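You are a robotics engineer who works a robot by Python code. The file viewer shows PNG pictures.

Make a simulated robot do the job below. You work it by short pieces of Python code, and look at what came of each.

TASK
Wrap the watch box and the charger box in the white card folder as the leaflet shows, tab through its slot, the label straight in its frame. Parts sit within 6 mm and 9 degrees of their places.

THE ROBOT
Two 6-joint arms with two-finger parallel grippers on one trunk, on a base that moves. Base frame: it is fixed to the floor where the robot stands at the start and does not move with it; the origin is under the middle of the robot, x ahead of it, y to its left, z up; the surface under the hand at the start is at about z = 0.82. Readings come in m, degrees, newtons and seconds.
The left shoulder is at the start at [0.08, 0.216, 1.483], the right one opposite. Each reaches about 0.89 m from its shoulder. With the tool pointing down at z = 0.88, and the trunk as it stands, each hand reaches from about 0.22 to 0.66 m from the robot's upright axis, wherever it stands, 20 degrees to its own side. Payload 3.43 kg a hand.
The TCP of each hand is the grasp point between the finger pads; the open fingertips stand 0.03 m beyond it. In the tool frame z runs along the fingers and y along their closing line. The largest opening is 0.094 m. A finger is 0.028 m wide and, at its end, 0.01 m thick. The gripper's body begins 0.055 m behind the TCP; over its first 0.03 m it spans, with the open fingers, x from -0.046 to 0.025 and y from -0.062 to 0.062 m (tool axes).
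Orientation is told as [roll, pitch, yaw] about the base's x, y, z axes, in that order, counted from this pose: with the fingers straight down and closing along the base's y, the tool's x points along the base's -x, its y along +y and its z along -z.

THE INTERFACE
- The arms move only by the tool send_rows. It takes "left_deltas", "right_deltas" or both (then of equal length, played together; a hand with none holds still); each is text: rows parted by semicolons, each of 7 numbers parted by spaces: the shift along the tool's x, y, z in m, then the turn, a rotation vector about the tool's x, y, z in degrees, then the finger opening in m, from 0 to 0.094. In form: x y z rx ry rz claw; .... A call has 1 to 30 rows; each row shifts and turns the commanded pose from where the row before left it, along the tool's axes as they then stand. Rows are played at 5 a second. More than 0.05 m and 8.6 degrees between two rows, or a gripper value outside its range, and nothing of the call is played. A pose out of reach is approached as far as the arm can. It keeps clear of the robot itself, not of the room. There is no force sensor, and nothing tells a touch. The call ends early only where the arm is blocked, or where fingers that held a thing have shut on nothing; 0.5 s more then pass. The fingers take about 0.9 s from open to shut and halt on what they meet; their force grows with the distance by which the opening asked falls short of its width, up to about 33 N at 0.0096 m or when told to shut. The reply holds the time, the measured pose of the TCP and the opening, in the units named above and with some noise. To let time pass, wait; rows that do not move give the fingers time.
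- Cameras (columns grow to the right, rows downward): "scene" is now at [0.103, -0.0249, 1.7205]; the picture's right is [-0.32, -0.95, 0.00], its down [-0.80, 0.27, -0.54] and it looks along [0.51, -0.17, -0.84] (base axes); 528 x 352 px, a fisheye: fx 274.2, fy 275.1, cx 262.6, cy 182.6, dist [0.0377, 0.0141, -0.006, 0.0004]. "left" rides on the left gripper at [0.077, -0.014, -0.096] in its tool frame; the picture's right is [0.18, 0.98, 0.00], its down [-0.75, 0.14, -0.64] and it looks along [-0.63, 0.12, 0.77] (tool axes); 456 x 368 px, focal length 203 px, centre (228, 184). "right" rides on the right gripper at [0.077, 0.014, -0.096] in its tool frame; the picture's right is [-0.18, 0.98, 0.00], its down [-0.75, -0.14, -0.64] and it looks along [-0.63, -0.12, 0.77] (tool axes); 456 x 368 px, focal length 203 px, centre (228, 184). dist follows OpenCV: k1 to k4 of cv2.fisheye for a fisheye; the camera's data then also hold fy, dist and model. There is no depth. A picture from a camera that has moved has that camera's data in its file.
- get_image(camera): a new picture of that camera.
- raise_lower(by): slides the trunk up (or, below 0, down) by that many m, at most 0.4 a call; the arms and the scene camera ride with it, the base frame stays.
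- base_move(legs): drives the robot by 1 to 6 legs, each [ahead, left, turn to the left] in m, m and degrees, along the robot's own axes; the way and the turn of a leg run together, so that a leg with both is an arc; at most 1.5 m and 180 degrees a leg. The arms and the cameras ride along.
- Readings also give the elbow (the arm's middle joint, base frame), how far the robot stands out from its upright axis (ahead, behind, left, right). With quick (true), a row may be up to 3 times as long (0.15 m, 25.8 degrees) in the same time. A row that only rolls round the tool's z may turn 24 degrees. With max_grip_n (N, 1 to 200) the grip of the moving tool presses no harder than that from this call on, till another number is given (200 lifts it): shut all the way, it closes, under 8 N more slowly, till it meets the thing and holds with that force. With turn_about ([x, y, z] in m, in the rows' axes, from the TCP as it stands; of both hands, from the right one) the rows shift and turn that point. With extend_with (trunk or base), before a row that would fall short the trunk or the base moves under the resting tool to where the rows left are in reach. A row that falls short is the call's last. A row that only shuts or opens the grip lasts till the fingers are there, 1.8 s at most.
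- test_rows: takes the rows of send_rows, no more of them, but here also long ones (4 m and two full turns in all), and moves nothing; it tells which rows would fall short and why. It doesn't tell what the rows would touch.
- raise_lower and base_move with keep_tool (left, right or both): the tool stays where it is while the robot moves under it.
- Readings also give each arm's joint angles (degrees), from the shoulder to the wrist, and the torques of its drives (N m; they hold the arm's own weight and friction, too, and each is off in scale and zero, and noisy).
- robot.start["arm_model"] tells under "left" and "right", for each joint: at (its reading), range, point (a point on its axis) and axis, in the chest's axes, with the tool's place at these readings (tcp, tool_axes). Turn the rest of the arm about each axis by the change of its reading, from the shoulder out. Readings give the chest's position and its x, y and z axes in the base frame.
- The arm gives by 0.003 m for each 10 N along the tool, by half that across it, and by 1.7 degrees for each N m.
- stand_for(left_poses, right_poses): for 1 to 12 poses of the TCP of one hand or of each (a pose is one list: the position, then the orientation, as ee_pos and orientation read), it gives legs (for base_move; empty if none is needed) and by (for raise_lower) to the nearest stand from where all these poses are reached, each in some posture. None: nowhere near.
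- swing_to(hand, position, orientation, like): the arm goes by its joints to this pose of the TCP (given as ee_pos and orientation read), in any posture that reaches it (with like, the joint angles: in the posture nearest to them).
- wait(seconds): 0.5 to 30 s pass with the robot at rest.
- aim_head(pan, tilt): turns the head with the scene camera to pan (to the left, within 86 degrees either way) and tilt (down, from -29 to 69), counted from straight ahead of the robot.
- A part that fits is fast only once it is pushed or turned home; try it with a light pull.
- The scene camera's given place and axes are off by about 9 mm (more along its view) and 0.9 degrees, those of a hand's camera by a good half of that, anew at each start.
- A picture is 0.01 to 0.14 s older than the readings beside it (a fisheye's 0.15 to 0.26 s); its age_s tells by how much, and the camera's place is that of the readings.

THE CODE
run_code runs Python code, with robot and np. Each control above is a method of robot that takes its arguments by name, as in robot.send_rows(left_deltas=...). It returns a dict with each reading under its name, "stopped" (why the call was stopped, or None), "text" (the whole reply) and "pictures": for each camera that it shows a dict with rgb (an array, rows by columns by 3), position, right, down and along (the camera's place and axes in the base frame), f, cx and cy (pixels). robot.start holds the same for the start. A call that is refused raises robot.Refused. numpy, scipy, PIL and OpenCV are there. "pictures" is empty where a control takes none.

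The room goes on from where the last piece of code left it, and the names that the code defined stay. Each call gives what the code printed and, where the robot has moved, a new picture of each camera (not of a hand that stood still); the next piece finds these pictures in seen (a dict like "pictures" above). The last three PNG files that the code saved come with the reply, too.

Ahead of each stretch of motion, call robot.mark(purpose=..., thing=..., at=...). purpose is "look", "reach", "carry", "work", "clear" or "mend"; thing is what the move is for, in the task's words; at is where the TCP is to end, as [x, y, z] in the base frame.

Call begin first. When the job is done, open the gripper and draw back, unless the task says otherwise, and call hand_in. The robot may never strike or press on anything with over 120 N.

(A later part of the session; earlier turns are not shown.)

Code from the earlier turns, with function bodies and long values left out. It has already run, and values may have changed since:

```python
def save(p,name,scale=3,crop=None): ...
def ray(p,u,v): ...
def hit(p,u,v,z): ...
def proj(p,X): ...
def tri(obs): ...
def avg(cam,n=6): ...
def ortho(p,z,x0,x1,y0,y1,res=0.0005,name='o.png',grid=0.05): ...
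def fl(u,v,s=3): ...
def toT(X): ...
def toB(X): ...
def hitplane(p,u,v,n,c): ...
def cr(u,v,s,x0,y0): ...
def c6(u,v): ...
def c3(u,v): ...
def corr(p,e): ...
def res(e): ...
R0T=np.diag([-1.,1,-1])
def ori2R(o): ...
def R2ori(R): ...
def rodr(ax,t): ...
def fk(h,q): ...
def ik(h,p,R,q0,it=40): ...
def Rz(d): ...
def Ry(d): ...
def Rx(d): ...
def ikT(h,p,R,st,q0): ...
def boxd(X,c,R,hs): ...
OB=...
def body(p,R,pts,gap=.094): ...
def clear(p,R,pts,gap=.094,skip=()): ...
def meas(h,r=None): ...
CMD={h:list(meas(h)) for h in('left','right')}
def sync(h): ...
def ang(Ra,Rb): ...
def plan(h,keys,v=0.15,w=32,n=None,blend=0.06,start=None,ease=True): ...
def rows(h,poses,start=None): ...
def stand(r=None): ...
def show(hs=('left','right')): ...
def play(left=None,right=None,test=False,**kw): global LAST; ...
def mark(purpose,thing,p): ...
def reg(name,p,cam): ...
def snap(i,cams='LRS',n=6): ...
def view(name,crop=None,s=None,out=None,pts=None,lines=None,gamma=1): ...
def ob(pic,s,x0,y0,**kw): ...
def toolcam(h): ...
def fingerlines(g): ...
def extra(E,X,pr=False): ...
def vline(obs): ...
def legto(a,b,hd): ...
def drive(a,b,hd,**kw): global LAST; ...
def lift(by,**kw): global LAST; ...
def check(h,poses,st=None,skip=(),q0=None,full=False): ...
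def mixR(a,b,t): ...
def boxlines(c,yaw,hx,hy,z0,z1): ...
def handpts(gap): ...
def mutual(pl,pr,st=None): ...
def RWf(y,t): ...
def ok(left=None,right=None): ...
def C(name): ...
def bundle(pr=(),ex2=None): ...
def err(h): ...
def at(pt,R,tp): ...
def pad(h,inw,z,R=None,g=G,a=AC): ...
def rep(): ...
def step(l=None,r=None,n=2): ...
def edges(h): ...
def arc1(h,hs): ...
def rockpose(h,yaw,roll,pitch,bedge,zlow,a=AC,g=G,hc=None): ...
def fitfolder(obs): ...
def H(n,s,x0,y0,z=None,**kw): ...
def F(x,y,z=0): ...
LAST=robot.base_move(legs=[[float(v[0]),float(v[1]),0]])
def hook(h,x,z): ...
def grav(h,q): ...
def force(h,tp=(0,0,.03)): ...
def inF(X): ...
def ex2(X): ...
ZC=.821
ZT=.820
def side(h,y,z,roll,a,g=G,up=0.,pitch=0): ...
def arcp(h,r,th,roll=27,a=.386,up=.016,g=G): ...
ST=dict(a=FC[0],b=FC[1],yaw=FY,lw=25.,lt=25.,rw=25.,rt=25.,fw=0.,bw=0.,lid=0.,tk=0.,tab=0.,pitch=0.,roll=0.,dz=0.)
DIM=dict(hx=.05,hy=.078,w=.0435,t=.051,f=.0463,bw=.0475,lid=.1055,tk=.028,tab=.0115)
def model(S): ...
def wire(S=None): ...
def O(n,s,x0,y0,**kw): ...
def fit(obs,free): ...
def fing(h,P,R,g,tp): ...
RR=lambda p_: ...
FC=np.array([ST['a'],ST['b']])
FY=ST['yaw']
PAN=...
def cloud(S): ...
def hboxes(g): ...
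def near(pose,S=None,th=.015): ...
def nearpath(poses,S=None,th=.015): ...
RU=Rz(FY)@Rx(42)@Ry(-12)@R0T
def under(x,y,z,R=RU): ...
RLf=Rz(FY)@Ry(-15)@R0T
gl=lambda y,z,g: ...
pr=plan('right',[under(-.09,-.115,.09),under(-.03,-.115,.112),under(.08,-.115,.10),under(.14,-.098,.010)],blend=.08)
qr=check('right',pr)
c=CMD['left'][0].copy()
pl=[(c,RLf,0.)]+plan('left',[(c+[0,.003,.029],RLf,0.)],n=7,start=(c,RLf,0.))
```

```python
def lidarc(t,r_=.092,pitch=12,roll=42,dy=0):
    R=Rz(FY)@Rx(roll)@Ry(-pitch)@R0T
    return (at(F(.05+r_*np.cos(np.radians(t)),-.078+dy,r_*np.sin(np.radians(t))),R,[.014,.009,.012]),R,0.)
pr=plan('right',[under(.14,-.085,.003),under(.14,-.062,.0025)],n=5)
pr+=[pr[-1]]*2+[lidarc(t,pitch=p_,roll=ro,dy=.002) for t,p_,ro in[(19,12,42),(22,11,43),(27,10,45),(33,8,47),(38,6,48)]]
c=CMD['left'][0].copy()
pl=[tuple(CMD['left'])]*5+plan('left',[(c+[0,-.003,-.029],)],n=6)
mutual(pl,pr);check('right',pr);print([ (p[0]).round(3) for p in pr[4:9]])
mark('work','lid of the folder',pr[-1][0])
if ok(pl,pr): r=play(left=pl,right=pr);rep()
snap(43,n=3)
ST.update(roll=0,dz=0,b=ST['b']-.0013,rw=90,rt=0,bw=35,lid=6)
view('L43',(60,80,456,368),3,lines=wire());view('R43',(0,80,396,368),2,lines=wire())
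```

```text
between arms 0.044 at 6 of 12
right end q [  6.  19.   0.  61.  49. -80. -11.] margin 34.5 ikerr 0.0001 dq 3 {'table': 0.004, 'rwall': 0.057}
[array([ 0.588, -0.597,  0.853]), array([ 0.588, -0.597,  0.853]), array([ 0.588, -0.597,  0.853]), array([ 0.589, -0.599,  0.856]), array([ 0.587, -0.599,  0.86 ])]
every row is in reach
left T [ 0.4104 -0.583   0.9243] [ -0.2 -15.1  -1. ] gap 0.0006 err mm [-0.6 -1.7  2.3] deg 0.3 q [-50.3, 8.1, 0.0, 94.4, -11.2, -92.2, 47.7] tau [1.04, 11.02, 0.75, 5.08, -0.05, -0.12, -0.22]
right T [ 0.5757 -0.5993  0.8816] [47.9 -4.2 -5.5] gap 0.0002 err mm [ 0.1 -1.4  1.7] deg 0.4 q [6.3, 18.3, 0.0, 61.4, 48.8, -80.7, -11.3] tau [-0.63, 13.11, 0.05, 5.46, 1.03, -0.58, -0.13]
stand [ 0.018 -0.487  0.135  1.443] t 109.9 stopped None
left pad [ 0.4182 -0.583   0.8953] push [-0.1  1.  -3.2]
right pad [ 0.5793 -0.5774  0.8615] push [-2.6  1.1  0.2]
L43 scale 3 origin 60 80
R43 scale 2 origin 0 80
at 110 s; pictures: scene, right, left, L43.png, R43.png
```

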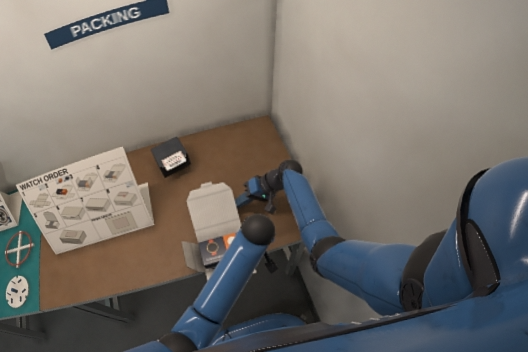

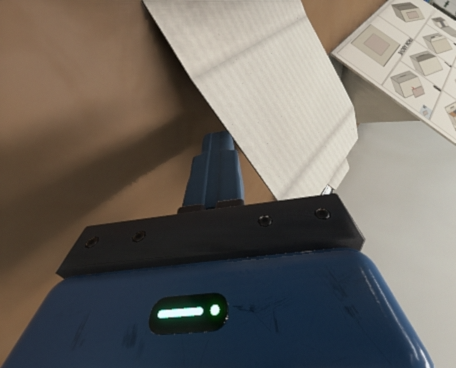

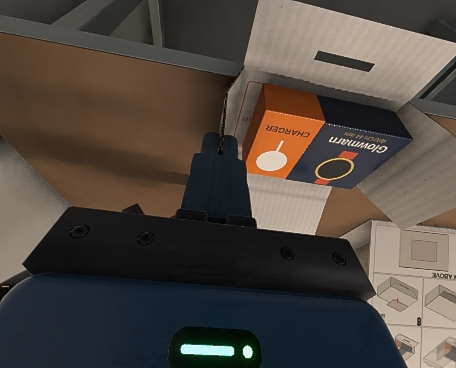

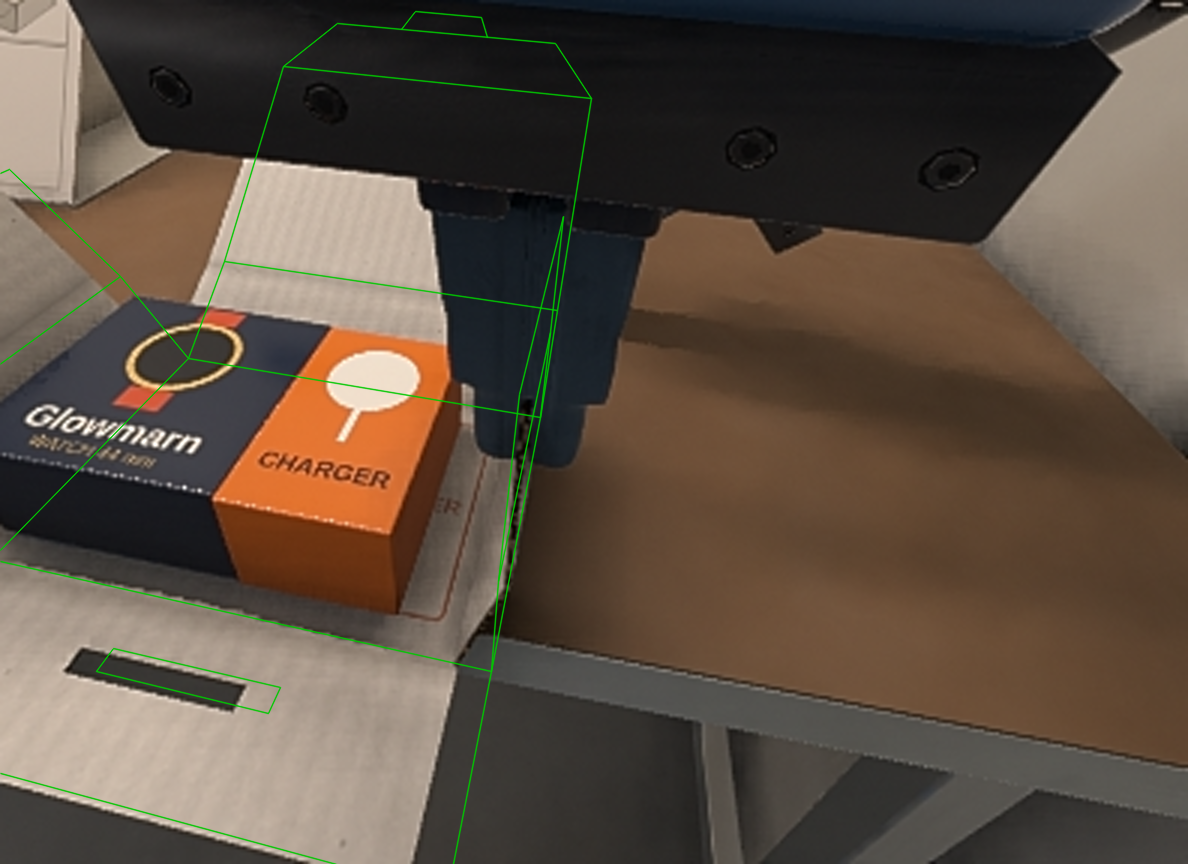

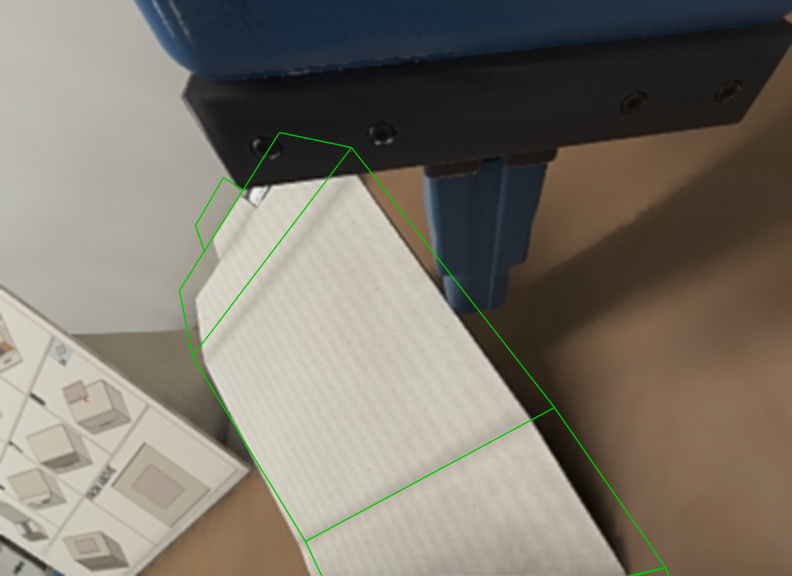

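```python
print(ST, FC, FY)
print(CMD)
snap(44)
```

```text
{'a': 0.4423907125716988, 'b': -0.5030572387102179, 'yaw': -1.2489065587317691, 'lw': 62.38778635713552, 'lt': 3.4703750387679158, 'rw': 90, 'rt': 0, 'fw': 1.4617856110988046, 'bw': 35, 'lid': 6, 'tk': 0.0, 'tab': 0.0, 'pitch': 0.0, 'roll': 0, 'dz': 0} [ 0.4424 -0.5031] -1.2489065587317691
{'left': [array([ 0.4109, -0.5814,  0.922 ]), array([[-0.9657,  0.0218,  0.2588],
       [ 0.0211,  0.9998, -0.0056],
       [-0.2588, -0.    , -0.9659]]), 0.0], 'right': [array([ 0.5755, -0.598 ,  0.8799]), array([[-0.9926,  0.0146,  0.1206],
       [ 0.0993,  0.669 ,  0.7366],
       [-0.0699,  0.7431, -0.6655]]), 0.0]}
at 110 s; pictures: none, as the robot has not moved
```

```python
view('L44',s=2,lines=wire());view('R44',s=2,lines=wire());view('S44',crop=(130,90,400,330),s=4)
print(DIM)
```

```text
L44 scale 2 origin 0 0
R44 scale 2 origin 0 0
S44 scale 4 origin 130 90
{'hx': 0.05, 'hy': 0.078, 'w': 0.0435, 't': 0.051, 'f': 0.0463, 'bw': 0.0475, 'lid': 0.1055, 'tk': 0.028, 'tab': 0.0115}
at 110 s; pictures: L44.png, R44.png, S44.png
```

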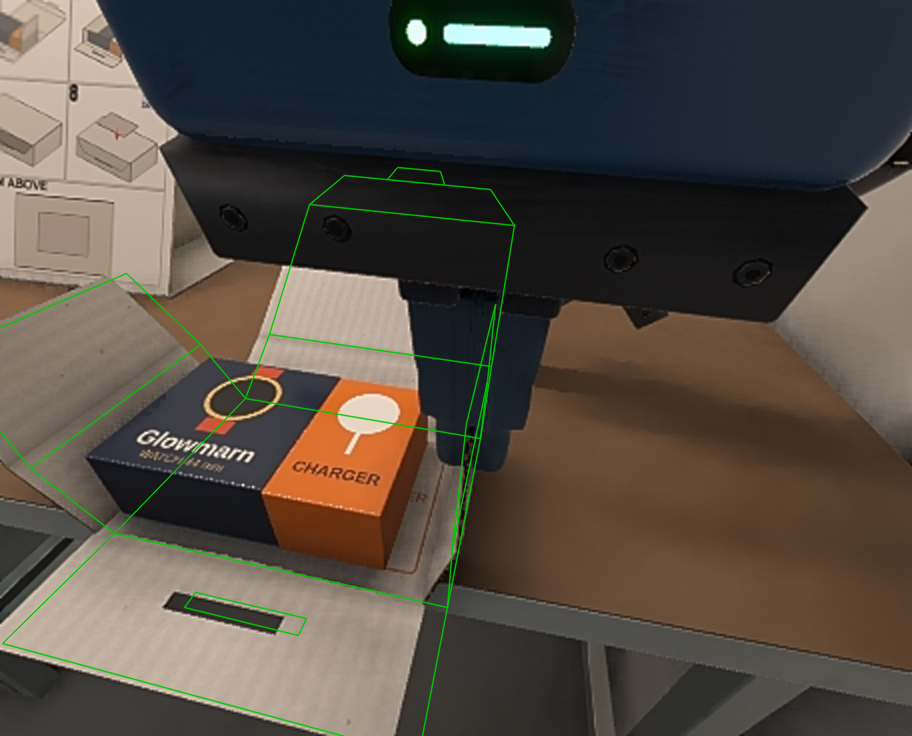

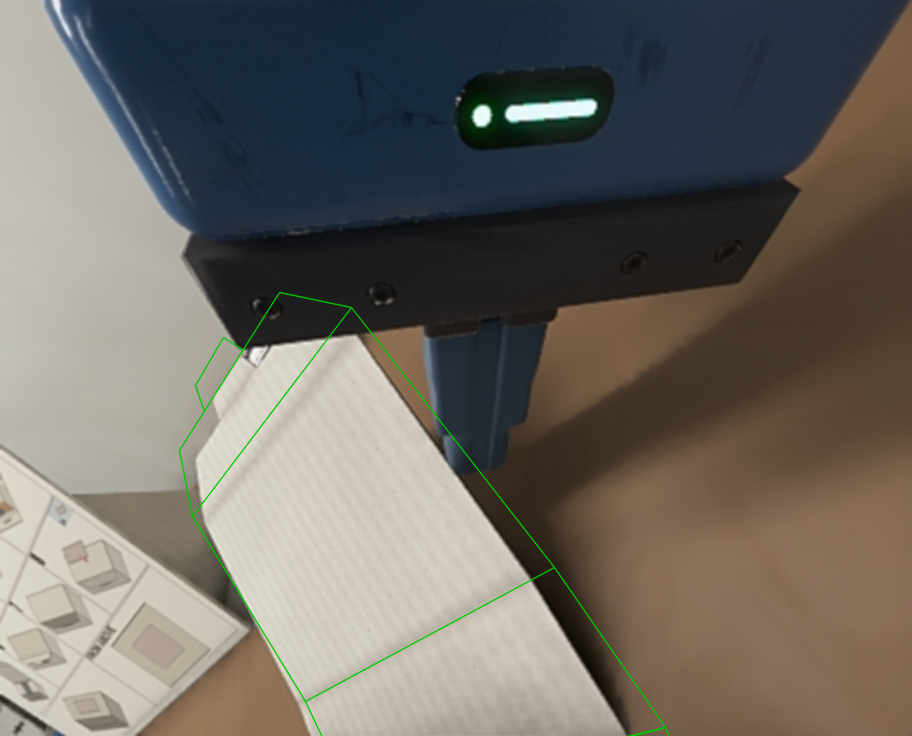

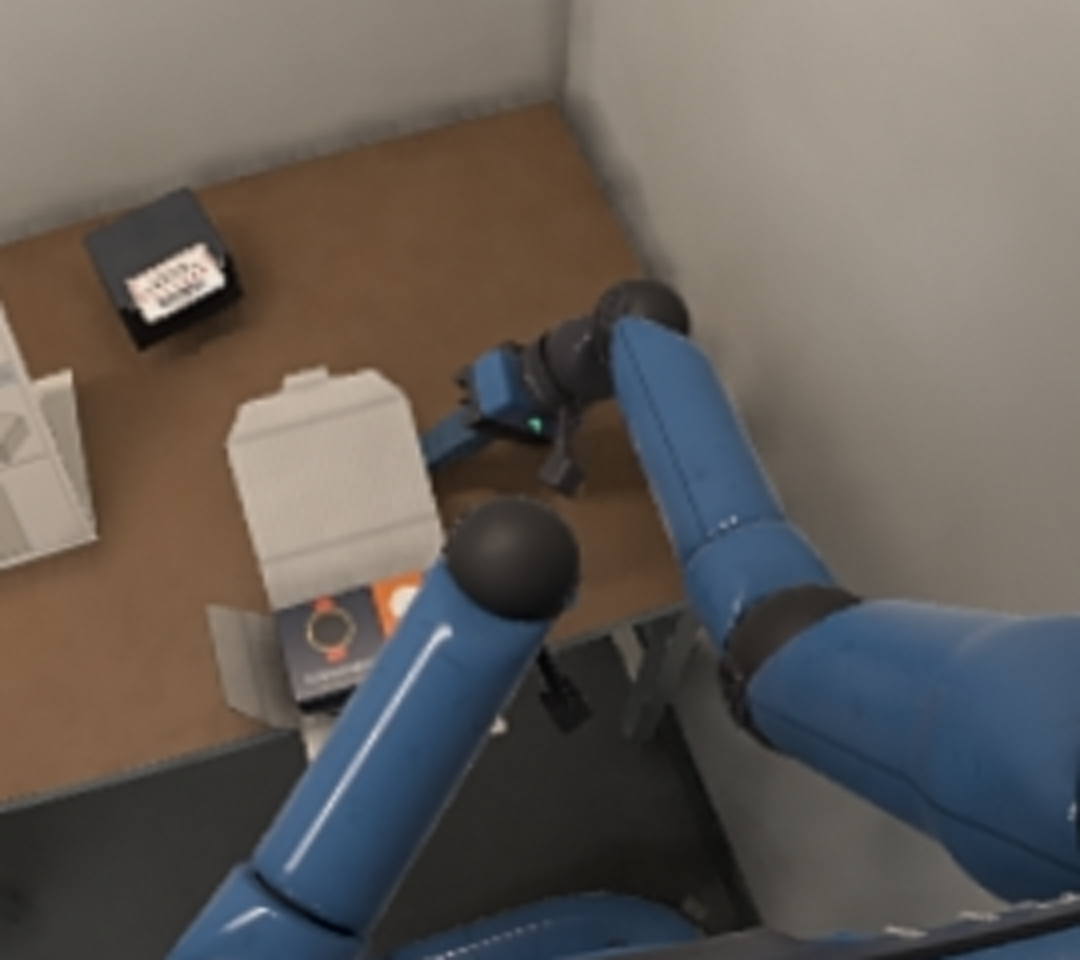

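```python
view('L44',crop=(0,120,260,368),s=4,gamma=.8);view('R44',crop=(80,140,340,368),s=4);view('S44',crop=(170,170,270,290),s=8)
```

```text
L44 scale 4 origin 0 120
R44 scale 4 origin 80 140
S44 scale 8 origin 170 170
at 110 s; pictures: L44.png, R44.png, S44.png
```

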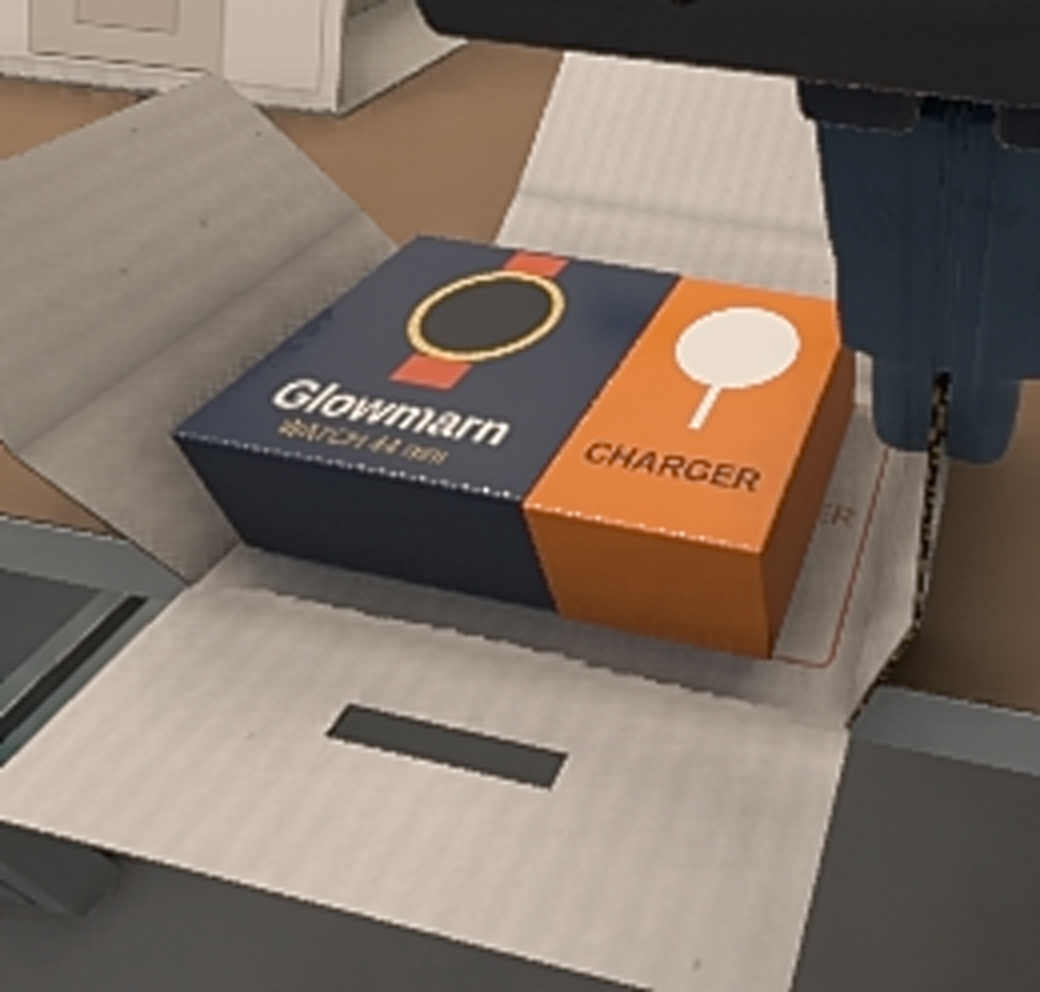

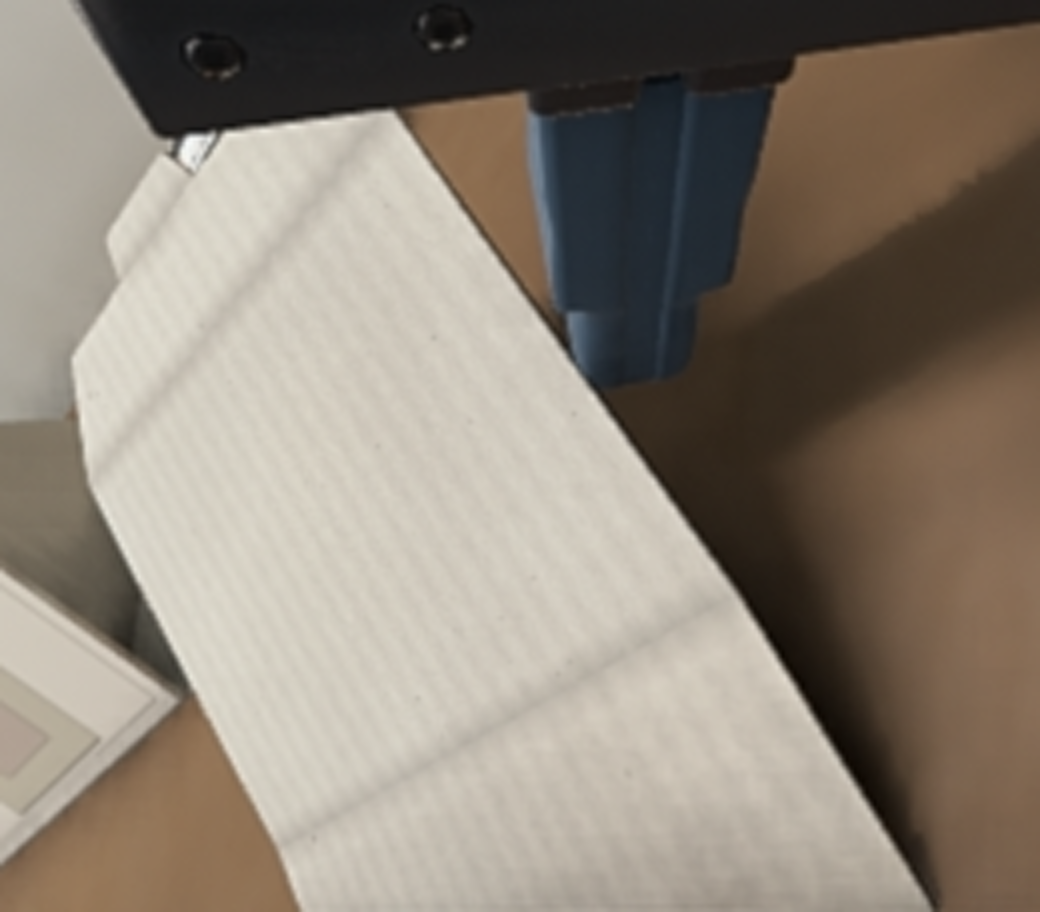

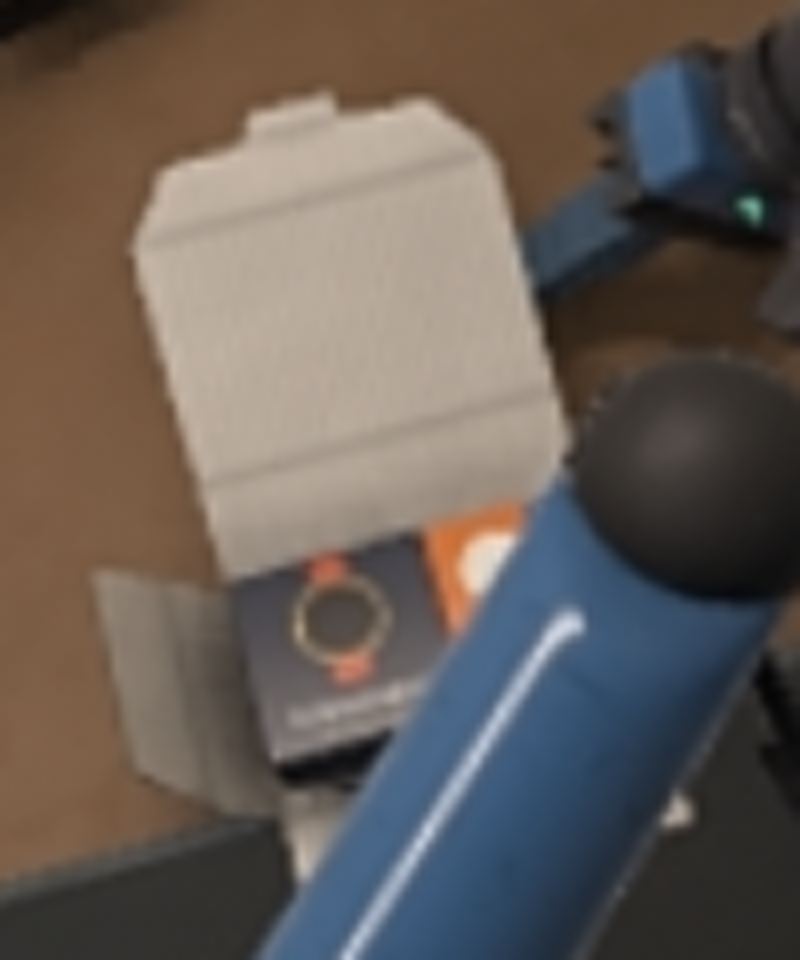

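```python
obs=O('L44',4,0,120,bFL=(190,585),bFR=(848,732),sl1=(326,738),sl2=(553,789),sl3=(569,753),sl4=(351,703),ltB=(212,68),lwF=(3,452),lwB=(358,207),bwL=(520,190),rwF=(912,630))+O('R44',4,80,140,bwL=(281,852),bwR=(735,590),lidL=(91,482),tkL=(72,358),tabL=(105,238),tabR=(163,154))+O('S44',8,170,170,lidL=(135,253),lidR=(492,150),tkR=(432,97),tkL=(160,172),bwL=(203,487),bwR=(556,388))
fit(obs,'a b yaw lw lt rw fw bw lid tk tab')
view('L44',s=2,lines=wire());view('R44',s=2,lines=wire())
print(OB)
print(LAST['left_joint angles'],LAST['right_joint angles'])
for h in ['left','right']:
    print([(j['range']) for j in robot.start['arm_model'][h]['joints']] if 'joints' in robot.start['arm_model'][h] else robot.start['arm_model'][h])
```

```text
{'a': 0.4415, 'b': -0.4931, 'yaw': -0.7, 'lw': 58.7, 'lt': 9.8, 'rw': 75.1, 'fw': -4.8, 'bw': 30.4, 'lid': 6.5, 'tk': 1.7, 'tab': -0.2}
{'L44bFL': 1.4, 'L44bFR': 1.4, 'L44sl1': 0.2, 'L44sl2': 0.2, 'L44sl3': 0.3, 'L44sl4': 0.7, 'L44ltB': 0.7, 'L44lwF': 1.6, 'L44lwB': 0.7, 'L44bwL': 1.7, 'L44rwF': 1.8, 'R44bwL': 0.3, 'R44bwR': 2.7, 'R44lidL': 0.5, 'R44tkL': 0.8, 'R44tabL': 0.8, 'R44tabR': 1.5, 'S44lidL': 1.3, 'S44lidR': 0.5, 'S44tkR': 1.5, 'S44tkL': 0.4, 'S44bwL': 1.1, 'S44bwR': 0.5}
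L44 scale 2 origin 0 0
R44 scale 2 origin 0 0
{'leaflet': (array([ 0.683, -0.066,  0.952]), array([[ 0.4923, -0.0244, -0.8701],
       [ 0.012 ,  0.9997, -0.0213],
       [ 0.8704,  0.    ,  0.4924]]), array([0.153, 0.211, 0.004])), 'lbase': (array([ 0.71 , -0.064,  0.82 ]), array([[1., 0., 0.],
       [0., 1., 0.],
       [0., 0., 1.]]), array([0.097, 0.21 , 0.003])), 'block': (array([ 0.8726, -0.3858,  0.854 ]), array([[ 0.9744, -0.225 ,  0.    ],
       [ 0.225 ,  0.9744,  0.    ],
       [ 0.    ,  0.    ,  1.    ]]), array([0.056, 0.053, 0.038])), 'table': (array([0.703, 0.   , 0.77 ]), array([[1., 0., 0.],
       [0., 1., 0.],
       [0., 0., 1.]]), array([0.3 , 0.85, 0.05])), 'back': (array([1.111, 0.   , 1.   ]), array([[1., 0., 0.],
       [0., 1., 0.],
       [0., 0., 1.]]), array([0.1, 2. , 1. ])), 'rwall': (array([ 0.   , -0.962,  1.   ]), array([[1., 0., 0.],
       [0., 1., 0.],
       [0., 0., 1.]]), array([2. , 0.1, 1. ])), 'gusset': (array([ 0.72 , -0.188,  0.91 ]), array([[ 0.9659, -0.    , -0.2588],
       [ 0.    ,  1.    , -0.    ],
       [ 0.2588,  0.    ,  0.9659]]), array([0.045, 0.004, 0.11 ])), 'label': (array([ 0.815, -0.406,  0.891]), array([[ 0.9744, -0.225 ,  0.    ],
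       [ 0.225 ,  0.9744,  0.    ],
       [ 0.    ,  0.    ,  1.    ]]), array([0.031, 0.04 , 0.003]))}
[-50.3, 8.1, 0.0, 94.4, -11.2, -92.2, 47.7] [6.3, 18.3, 0.0, 61.4, 48.8, -80.7, -11.3]
{'at': [-16.52, 25.22, 0.0, 84.1, 0.0, -109.31, 16.52], 'range': [[-107.0, 107.0], [-66.0, 124.0], [0.0, 0.0], [2.0, 147.0], [-164.0, 164.0], [-115.0, 115.0], [-172.0, 172.0]], 'point': [[0.0796, 0.2157, 0.1021], [0.0796, 0.2157, 0.0002], [0.1241, 0.2025, -0.0981], [0.2599, 0.1623, -0.3119], [0.3635, 0.1315, -0.3132], [0.5589, 0.0736, -0.2417], [0.5589, 0.0736, -0.3117]], 'axis': [[-0.0002, 0.0001, 1.0], [-0.2844, -0.9587, 0.0], [0.0, 0.0, 0.0], [-0.2844, -0.9587, 0.0], [-0.9047, 0.2684, -0.331], [-0.2844, -0.9587, -0.0001], [-0.0003, 0.0, 1.0]], 'slides': [False, False, False, False, False, False, False], 'tcp': [0.559, 0.0736, -0.4467], 'tool_axes': [[-1.0, 0.0, -0.0003], [0.0, 1.0, 0.0], [0.0003, 0.0, -1.0]]}
{'at': [15.93, 16.31, 0.0, 97.7, 0.0, -114.01, -15.92], 'range': [[-107.0, 107.0], [-66.0, 124.0], [0.0, 0.0], [2.0, 147.0], [-164.0, 164.0], [-115.0, 115.0], [-172.0, 172.0]], 'point': [[0.0796, -0.2155, 0.1021], [0.0796, -0.2155, 0.0002], [0.109, -0.2239, -0.1041], [0.2117, -0.2532, -0.3372], [0.3155, -0.2828, -0.3296], [0.5051, -0.337, -0.2417], [0.5052, -0.337, -0.3117]], 'axis': [[0.0002, -0.0001, -1.0], [-0.2744, -0.9616, 0.0], [0.0, 0.0, 0.0], [-0.2744, -0.9616, 0.0], [0.8783, -0.2506, 0.4071], [-0.2744, -0.9616, 0.0001], [0.0002, -0.0001, -1.0]], 'slides': [False, False, False, False, False, False, False], 'tcp': [0.5052, -0.337, -0.4467], 'tool_axes': [[-1.0, 0.0, -0.0002], [0.0, 1.0, -0.0001], [0.0002, -0.0001, -1.0]]}
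at 110 s; pictures: L44.png, R44.png
```

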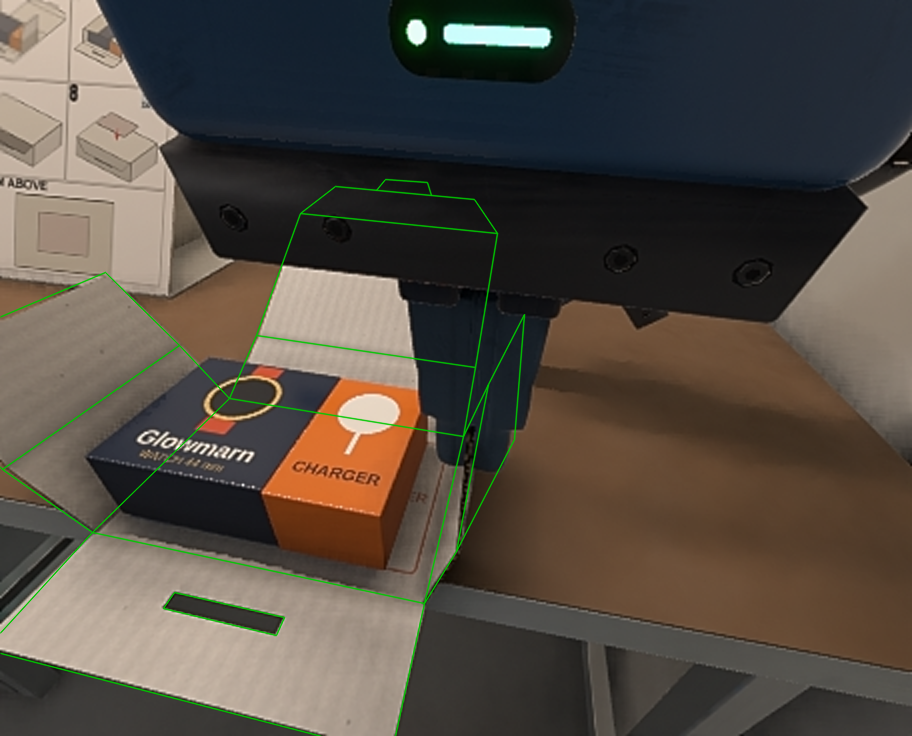

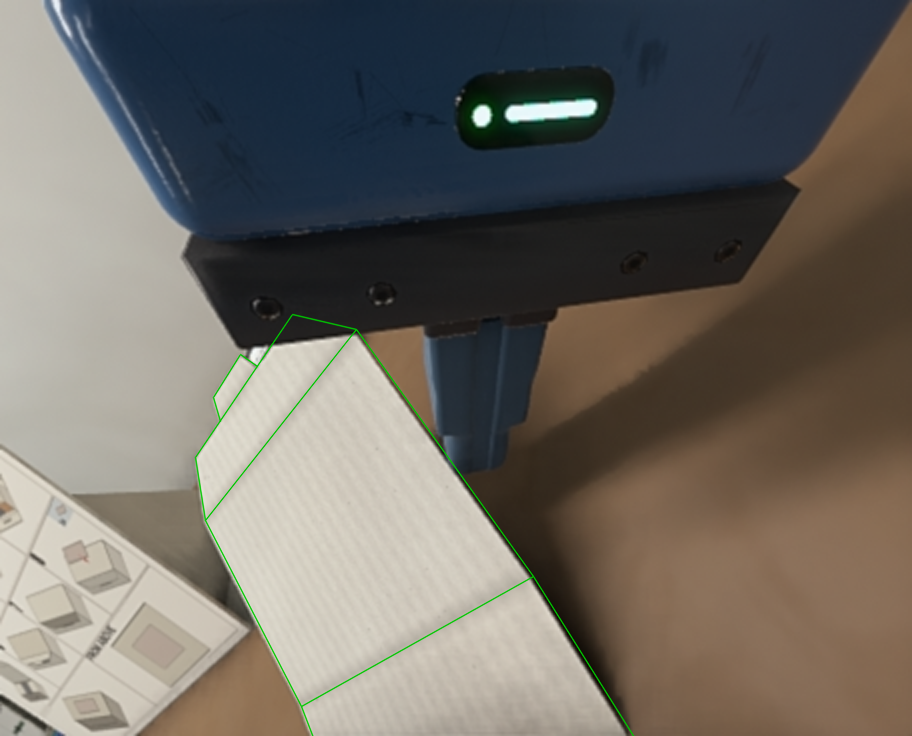

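```python
FC=np.array([ST['a'],ST['b']]);FY=ST['yaw']
p,R,g=meas('right')
for tp in ([.014,.009,.012],[.014,.009,.03],[-.014,.009,.03],[-.014,.009,.012]):
    q=inF(p+R@tp);print(tp,q.round(4),np.hypot(q[0]-.05,q[2]).round(4),np.degrees(np.arctan2(q[2],q[0]-.05)).round(1))
print(near(meas('right')))
def Rside(phi): return Rz(FY)@Ry(90-phi)@Rx(-90)@Rz(90)@R0T
print(Rside(70).round(2))
def U(t): return np.array([np.cos(np.radians(t)),0,np.sin(np.radians(t))])
def tkP(t1,t2): return np.array([.05,0,0])+DIM['bw']*U(t1)+DIM['lid']*U(t1+t2)
def sidegrip(P,phi,ytip,g,d=.034):
    q=np.array(P)+d*U(phi);return (F(q[0],ytip+.03,q[2]),Rside(phi),g)
pr=plan('right',[lidarc(34,.092,10,48,.001)],n=4)
pr+= [pr[-1]]*5
pr+=plan('right',[lidarc(t,.092+.012*(t-34)/31,10+(t-34)*.3,48,.001) for t in (42,50,58,65)],v=.04,start=pr[-1])
p0=CMD['left'][0]
pre=sidegrip(tkP(54,20),74,.105,.045)
pl=plan('left',[(p0+[0,-.004,0],None,.03)],n=3,ease=False)
pl+=plan('left',[(p0+[-.008,-.006,.035],None,.03),(F(-.03,.0,.15),mixR(CMD['left'][1],pre[1],.25),.035),(F(.02,.11,.18),mixR(CMD['left'][1],pre[1],.65),.045),pre],v=.12,w=36,start=pl[-1])
print(len(pl),len(pr))
check('left',pl);check('right',pr);mutual(pl,pr)
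S1={**ST,'bw':54,'lid':20,'rw':54,'rt':14}
nearpath(pl[8:],S1,.03);nearpath(pr[-1:],S1,.03);nearpath(pr[3:4],None,.03)
ok(pl,pr)
```

```text
[0.014, 0.009, 0.012] [ 0.1229 -0.0885  0.0582] 0.0933 38.6
[0.014, 0.009, 0.03] [ 0.1249 -0.0753  0.0462] 0.088 31.7
[-0.014, 0.009, 0.03] [ 0.1527 -0.0776  0.0482] 0.1135 25.2
[-0.014, 0.009, 0.012] [ 0.1507 -0.0908  0.0603] 0.1174 30.9
{'tip+/lid': 0, 'fin+/lid': 8, 'tip-/lid': 8}
[[ 0.34 -0.94 -0.01]
 [-0.    0.01 -1.  ]
 [ 0.94  0.34 -0.  ]]
26 18
left end q [  14.   26.    0.   44.   85. -104.   86.] margin -2.1 ikerr 0.0 dq 6 {'leaflet': 0.064, 'table': 0.069, 'gusset': 0.047}
right end q [  5.   4.   0.  87.  49. -74.  -2.] margin 35.3 ikerr 0.0001 dq 4 {'table': 0.028, 'rwall': 0.073}
between arms 0.032 at 3 of 26
near 18 {'tip-/lid': (22, 13), 'tip-/tk': (22, 13)}
near 1 {'tip+/lid': (-1, 0), 'fin+/lid': (-3, 0), 'tip-/lid': (4, 0), 'fin-/lid': (6, 0), 'fin+/tk': (24, 0)}
near 1 {'tip+/lid': (-1, 0), 'fin+/lid': (-2, 0), 'tip-/lid': (7, 0), 'fin-/lid': (7, 0), 'fin+/tk': (29, 0)}
left hand would fall short: row 16, 17 (row 16: joint 5 at its end (1 is at the shoulder); short by 0.009 m and 3.0 degrees; another posture of the arm reaches the last pose; with extend_with the robot looks for a place from which the rows are in reach)
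at 110 s; pictures: scene
```

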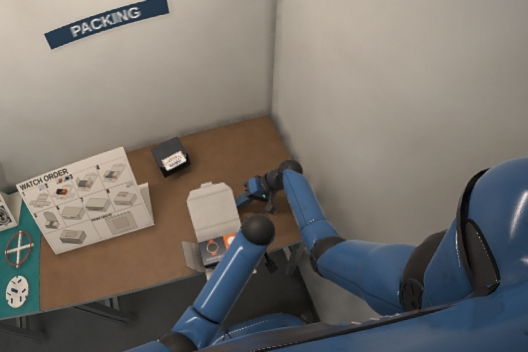

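```python
pl=plan('left',[(p0+[0,-.004,0],None,.03)],n=3,ease=False)
pl+=plan('left',[(p0+[-.010,-.006,.033],None,.03),(F(-.055,.0,.145),mixR(CMD['left'][1],pre[1],.28),.035),(F(-.02,.10,.16),mixR(CMD['left'][1],pre[1],.72),.045),pre],v=.12,w=36,start=pl[-1])
ql=check('left',pl,full=True);nearpath(pl[6:],S1,.03)
qr=check('right',pr)
for t1,t2,phi in((54,20,74),(54,25,110),(54,30,115),(45,40,215),(42,38,218)):
    P=tkP(t1,t2);print(t1,t2,phi,P.round(3));ql=check('left',[sidegrip(P,phi,.04,0)],q0=ql)
def Rtab(phi): return Rz(FY)@Ry(90-phi)@Rz(90)@R0T
for t1,t2,phi in((54,25,105),(54,25,110),(54,30,115),(54,30,120)):
    q=tkP(t1,t2)+(.028+.033)*U(phi)-.022*U(phi+90)
    check('right',plan('right',[(F(*q),Rtab(phi),.012)],start=pr[-1])[-1:],q0=qr)
ok(pl,pr)
```

```text
[ 0.411 -0.583  0.922] [-50.   8.   0.  94. -11. -92.  47.] 0.0 {}
[ 0.411 -0.584  0.922] [-50.   8.   0.  94. -11. -92.  47.] 0.0 {}
[ 0.411 -0.585  0.922] [-50.   8.   0.  94. -11. -92.  48.] 0.0 {}
[ 0.408 -0.586  0.931] [-51.   8.   0.  95. -11. -94.  48.] 0.0 {}
[ 0.403 -0.582  0.945] [-50.   8.   0.  99. -10. -97.  48.] 0.0 {}
[ 0.399 -0.572  0.955] [-48.   7.   0. 102.  -6. -99.  49.] 0.0 {}
[ 0.396 -0.556  0.959] [ -44.    6.    0.  105.   -1. -101.   50.] 0.0 {}
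[ 0.394 -0.539  0.961] [ -40.    4.    0.  107.    5. -103.   52.] 0.0 {}
[ 0.391 -0.522  0.963] [ -35.    3.    0.  108.   11. -105.   53.] 0.0 {}
[ 0.389 -0.505  0.965] [ -30.    2.    0.  109.   17. -106.   55.] 0.0 {}
[ 0.389 -0.49   0.966] [ -25.    1.    0.  109.   23. -108.   56.] 0.0 {}
[ 0.392 -0.477  0.968] [ -20.    1.    0.  108.   29. -109.   58.] 0.0 {}
[ 0.396 -0.466  0.97 ] [ -15.    1.    0.  106.   35. -110.   60.] 0.0 {}
[ 0.4   -0.454  0.972] [ -11.    2.    0.  104.   40. -111.   62.] 0.0 {}
[ 0.405 -0.443  0.974] [  -7.    2.    0.  101.   45. -112.   64.] 0.0 {}
[ 0.409 -0.431  0.975] [  -3.    3.    0.   98.   50. -113.   66.] 0.0 {}
[ 0.413 -0.419  0.977] [   1.    4.    0.   96.   55. -114.   69.] 0.0 {}
[ 0.417 -0.408  0.979] [   4.    4.    0.   92.   59. -114.   71.] 0.0 {}
[ 0.426 -0.398  0.981] [   7.    5.    0.   88.   63. -114.   74.] 0.0 {}
[ 0.441 -0.389  0.983] [   9.    7.    0.   83.   67. -114.   77.] 0.0 {}
[ 0.462 -0.383  0.985] [  11.   11.    0.   77.   71. -112.   79.] 0.0 {}
[ 0.485 -0.378  0.987] [  12.   14.    0.   70.   74. -111.   82.] 0.0 {}
[ 0.508 -0.372  0.989] [  13.   17.    0.   63.   78. -109.   84.] 0.0 {}
[ 0.531 -0.367  0.991] [  13.   21.    0.   55.   81. -107.   85.] 0.0 {}
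[ 0.55  -0.362  0.993] [  14.   24.    0.   48.   84. -105.   86.] 0.0 {}
[ 0.56  -0.36   0.994] [  14.   26.    0.   44.   85. -104.   86.] 0.0 {'gusset': 0.047}
left end q [  14.   26.    0.   44.   85. -104.   86.] margin 0.6 ikerr 0.0 dq 8 {'leaflet': 0.064, 'table': 0.069, 'gusset': 0.047}
near 20 {'tip-/lid': (21, 16), 'tip-/tk': (21, 16)}
right end q [  5.   4.   0.  87.  49. -74.  -2.] margin 35.3 ikerr 0.0001 dq 4 {'table': 0.028, 'rwall': 0.073}
54 20 74 [0.107 0.    0.14 ]
left end q [  6.  23.   0.  50.  88. -97.  88.] margin 18.3 ikerr 0.0 dq 8 {'leaflet': 0.071, 'gusset': 0.05}
54 25 110 [0.098 0.    0.142]
left end q [  7.  16.   0.  60.  88. -97.  56.] margin 17.7 ikerr 0.0 dq 32 {'gusset': 0.078}
54 30 115 [0.089 0.    0.143]
left end q [  7.  14.   0.  63.  88. -98.  52.] margin 17.5 ikerr 0.0 dq 4 {}
45 40 215 [0.093 0.    0.139]
left end q [  7.  18.   0.  47.  87. -97. -60.] margin 17.9 ikerr 0.0 dq 113 {'table': 0.041}
42 38 218 [0.104 0.    0.136]
left end q [  7.  21.   0.  40.  86. -97. -67.] margin 18.3 ikerr 0.0 dq 7 {'leaflet': 0.075, 'table': 0.033}
right end q [ -28.   18.    0.  100.   -7. -104.  -64.] margin 10.6 ikerr 0.0 dq 62 {}
right end q [ -29.   15.    0.  103.  -10. -101.  -63.] margin 14.4 ikerr 0.0 dq 61 {}
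right end q [-31.  11.   0. 108. -13. -97. -62.] margin 17.9 ikerr 0.0 dq 62 {}
right end q [-33.   7.   0. 111. -16. -92. -60.] margin 22.6 ikerr 0.0 dq 65 {}
every row is in reach
at 110 s; pictures: scene
```

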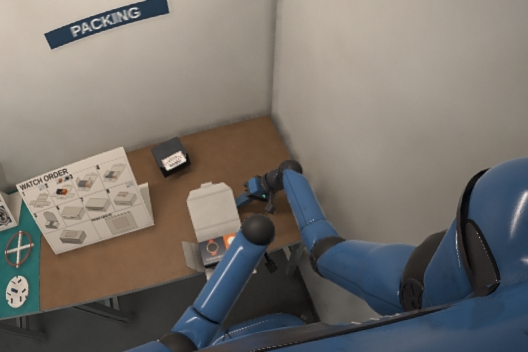

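```python
pr=plan('right',[lidarc(36,.092,10,48,-.002)],n=4)
pr+= [pr[-1]]*5
pr+=plan('right',[lidarc(t,.092+.012*(t-36)/29,10+(t-36)*.3,48,-.002) for t in (43,50,58,65)],v=.035,start=pr[-1])
pl=[tuple(CMD['left'])]*1+plan('left',[(p0+[0,-.001,0],None,.026)],n=1,ease=False)
pl+=plan('left',[(p0+[0,-.004,0],None,.03)],n=2,ease=False,start=pl[-1])
pl+=plan('left',[(p0+[-.010,-.006,.033],None,.03),(F(-.055,-.005,.145),mixR(CMD['left'][1],pre[1],.28),.035),(F(-.025,.088,.158),mixR(CMD['left'][1],pre[1],.75),.045),(F(.05,.128,.168),mixR(CMD['left'][1],pre[1],.93),.045),pre],v=.12,w=36,start=pl[-1])
check('left',pl);check('right',pr);mutual(pl,pr);nearpath(pl[8:],S1,.03)
if ok(pl,pr):
    mark('reach','tuck flap of the white card folder',pre[0]);play(pl,pr);snap(45)
    ST.update(S1);view('L45',s=2,lines=wire());view('R45',s=2,lines=wire());view('S45',crop=(130,130,330,300),s=5,lines=wire())
```

```text
left end q [  14.   26.    0.   44.   85. -104.   86.] margin 2.7 ikerr 0.0 dq 7 {'leaflet': 0.064, 'table': 0.069, 'gusset': 0.047}
right end q [  5.   4.   0.  86.  49. -75.  -3.] margin 35.2 ikerr 0.0001 dq 3 {'table': 0.031, 'rwall': 0.072}
between arms 0.033 at 4 of 28
near 20 {'tip-/lid': (26, 16), 'tip-/tk': (26, 16)}
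every row is in reach
left T [ 0.5557 -0.3608  0.9939] [ 89.7  74.  179.1] gap 0.0445 err mm [-3.9 -1.2  0.4] deg 0.1 q [13.6, 24.9, 0.0, 46.9, 85.3, -103.7, 87.1] tau [1.27, 17.2, 0.99, 5.89, 1.35, -0.24, -0.12]
right T [ 0.5428 -0.5912  0.9192] [ 49.7 -12.3 -14.6] gap 0.0002 err mm [-0.9  1.   0. ] deg 0.3 q [5.7, 4.0, 0.0, 86.4, 49.0, -75.3, -3.1] tau [-0.17, 11.03, 0.2, 6.57, 0.84, 0.22, -0.06]
stand [ 0.017 -0.486  0.142  1.443] t 116.0 stopped None
L45 scale 2 origin 0 0
R45 scale 2 origin 0 0
S45 scale 5 origin 130 130
at 116 s; pictures: scene, right, left, L45.png, R45.png, S45.png
```

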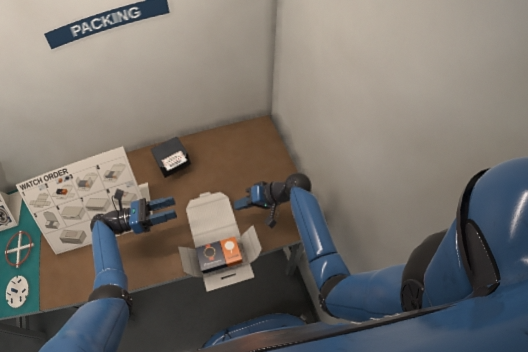

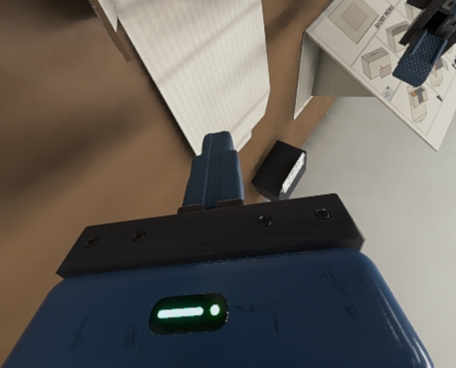

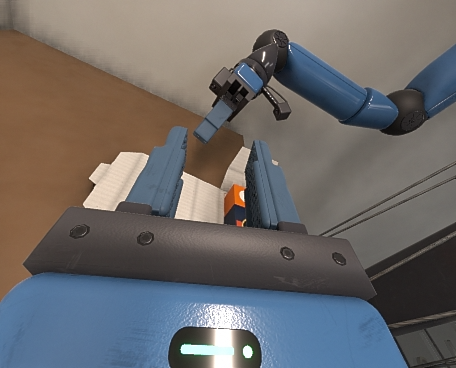

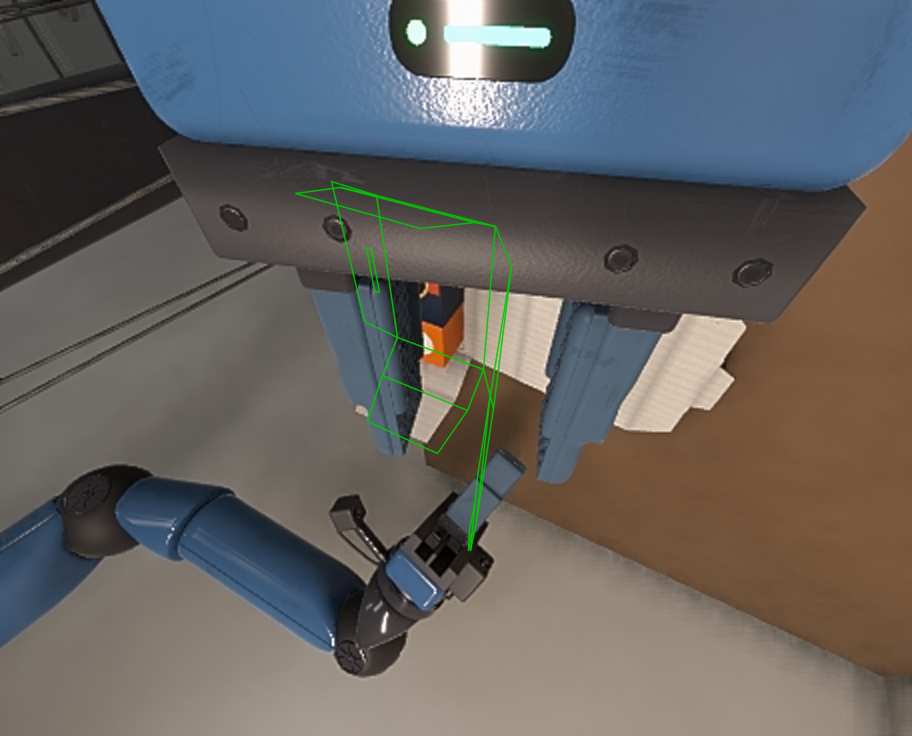

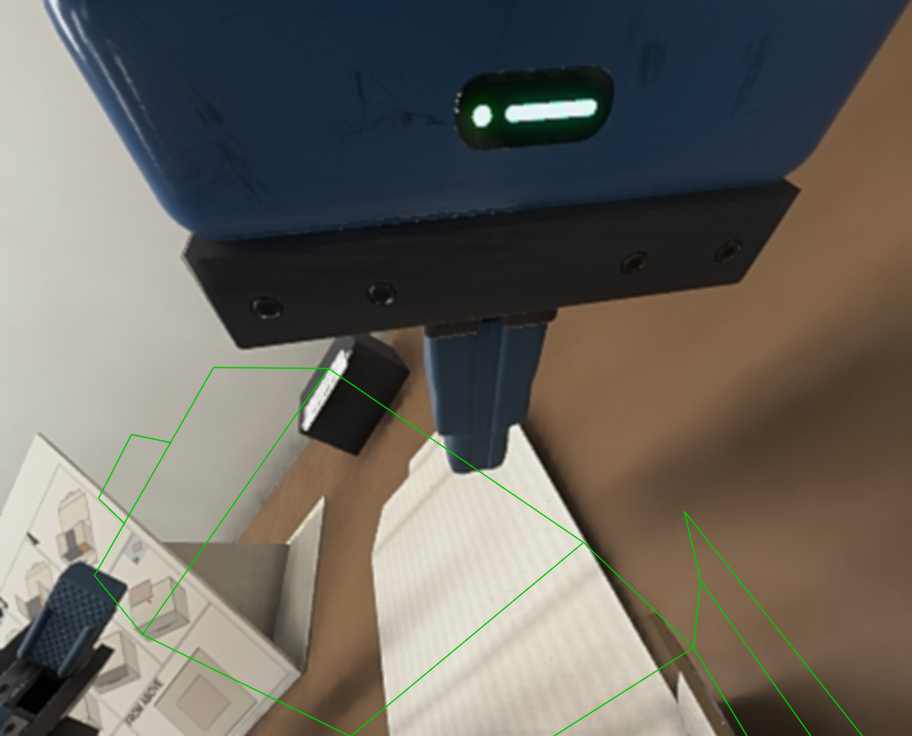

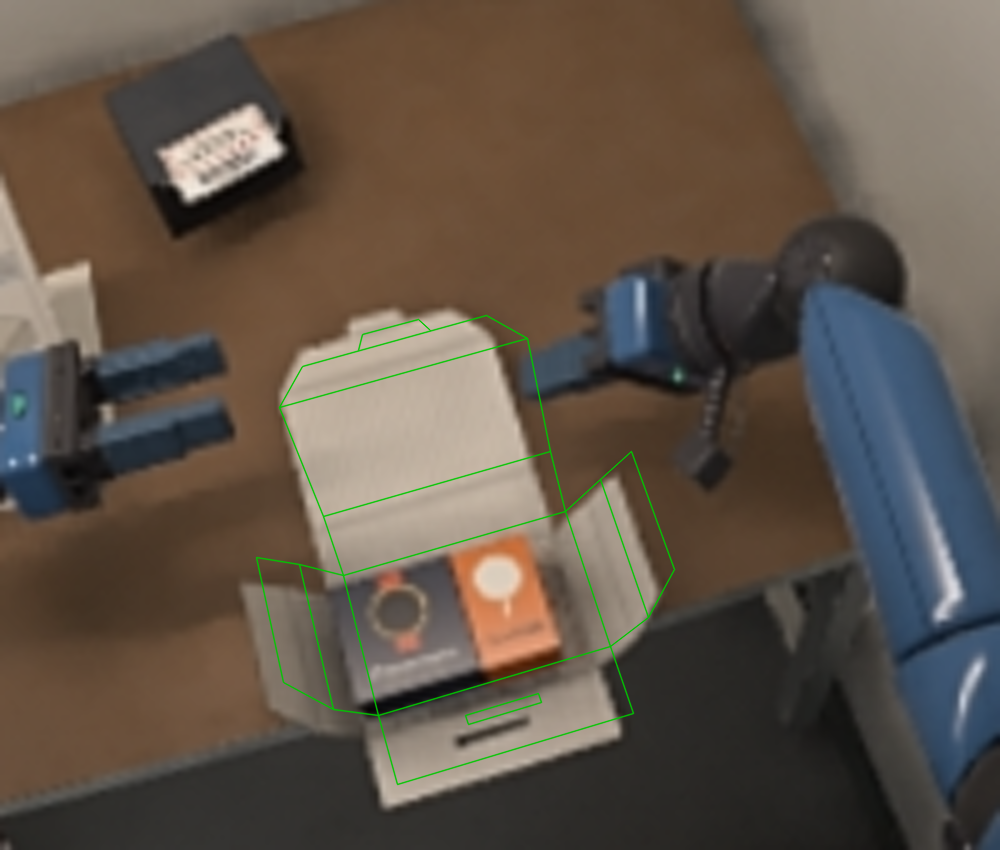

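```python
view('L45',crop=(160,130,390,250),s=5);view('R45',crop=(170,190,390,368),s=5);view('S45',crop=(170,185,270,300),s=8)
```

```text
L45 scale 5 origin 160 130
R45 scale 5 origin 170 190
S45 scale 8 origin 170 185
at 116 s; pictures: L45.png, R45.png, S45.png
```

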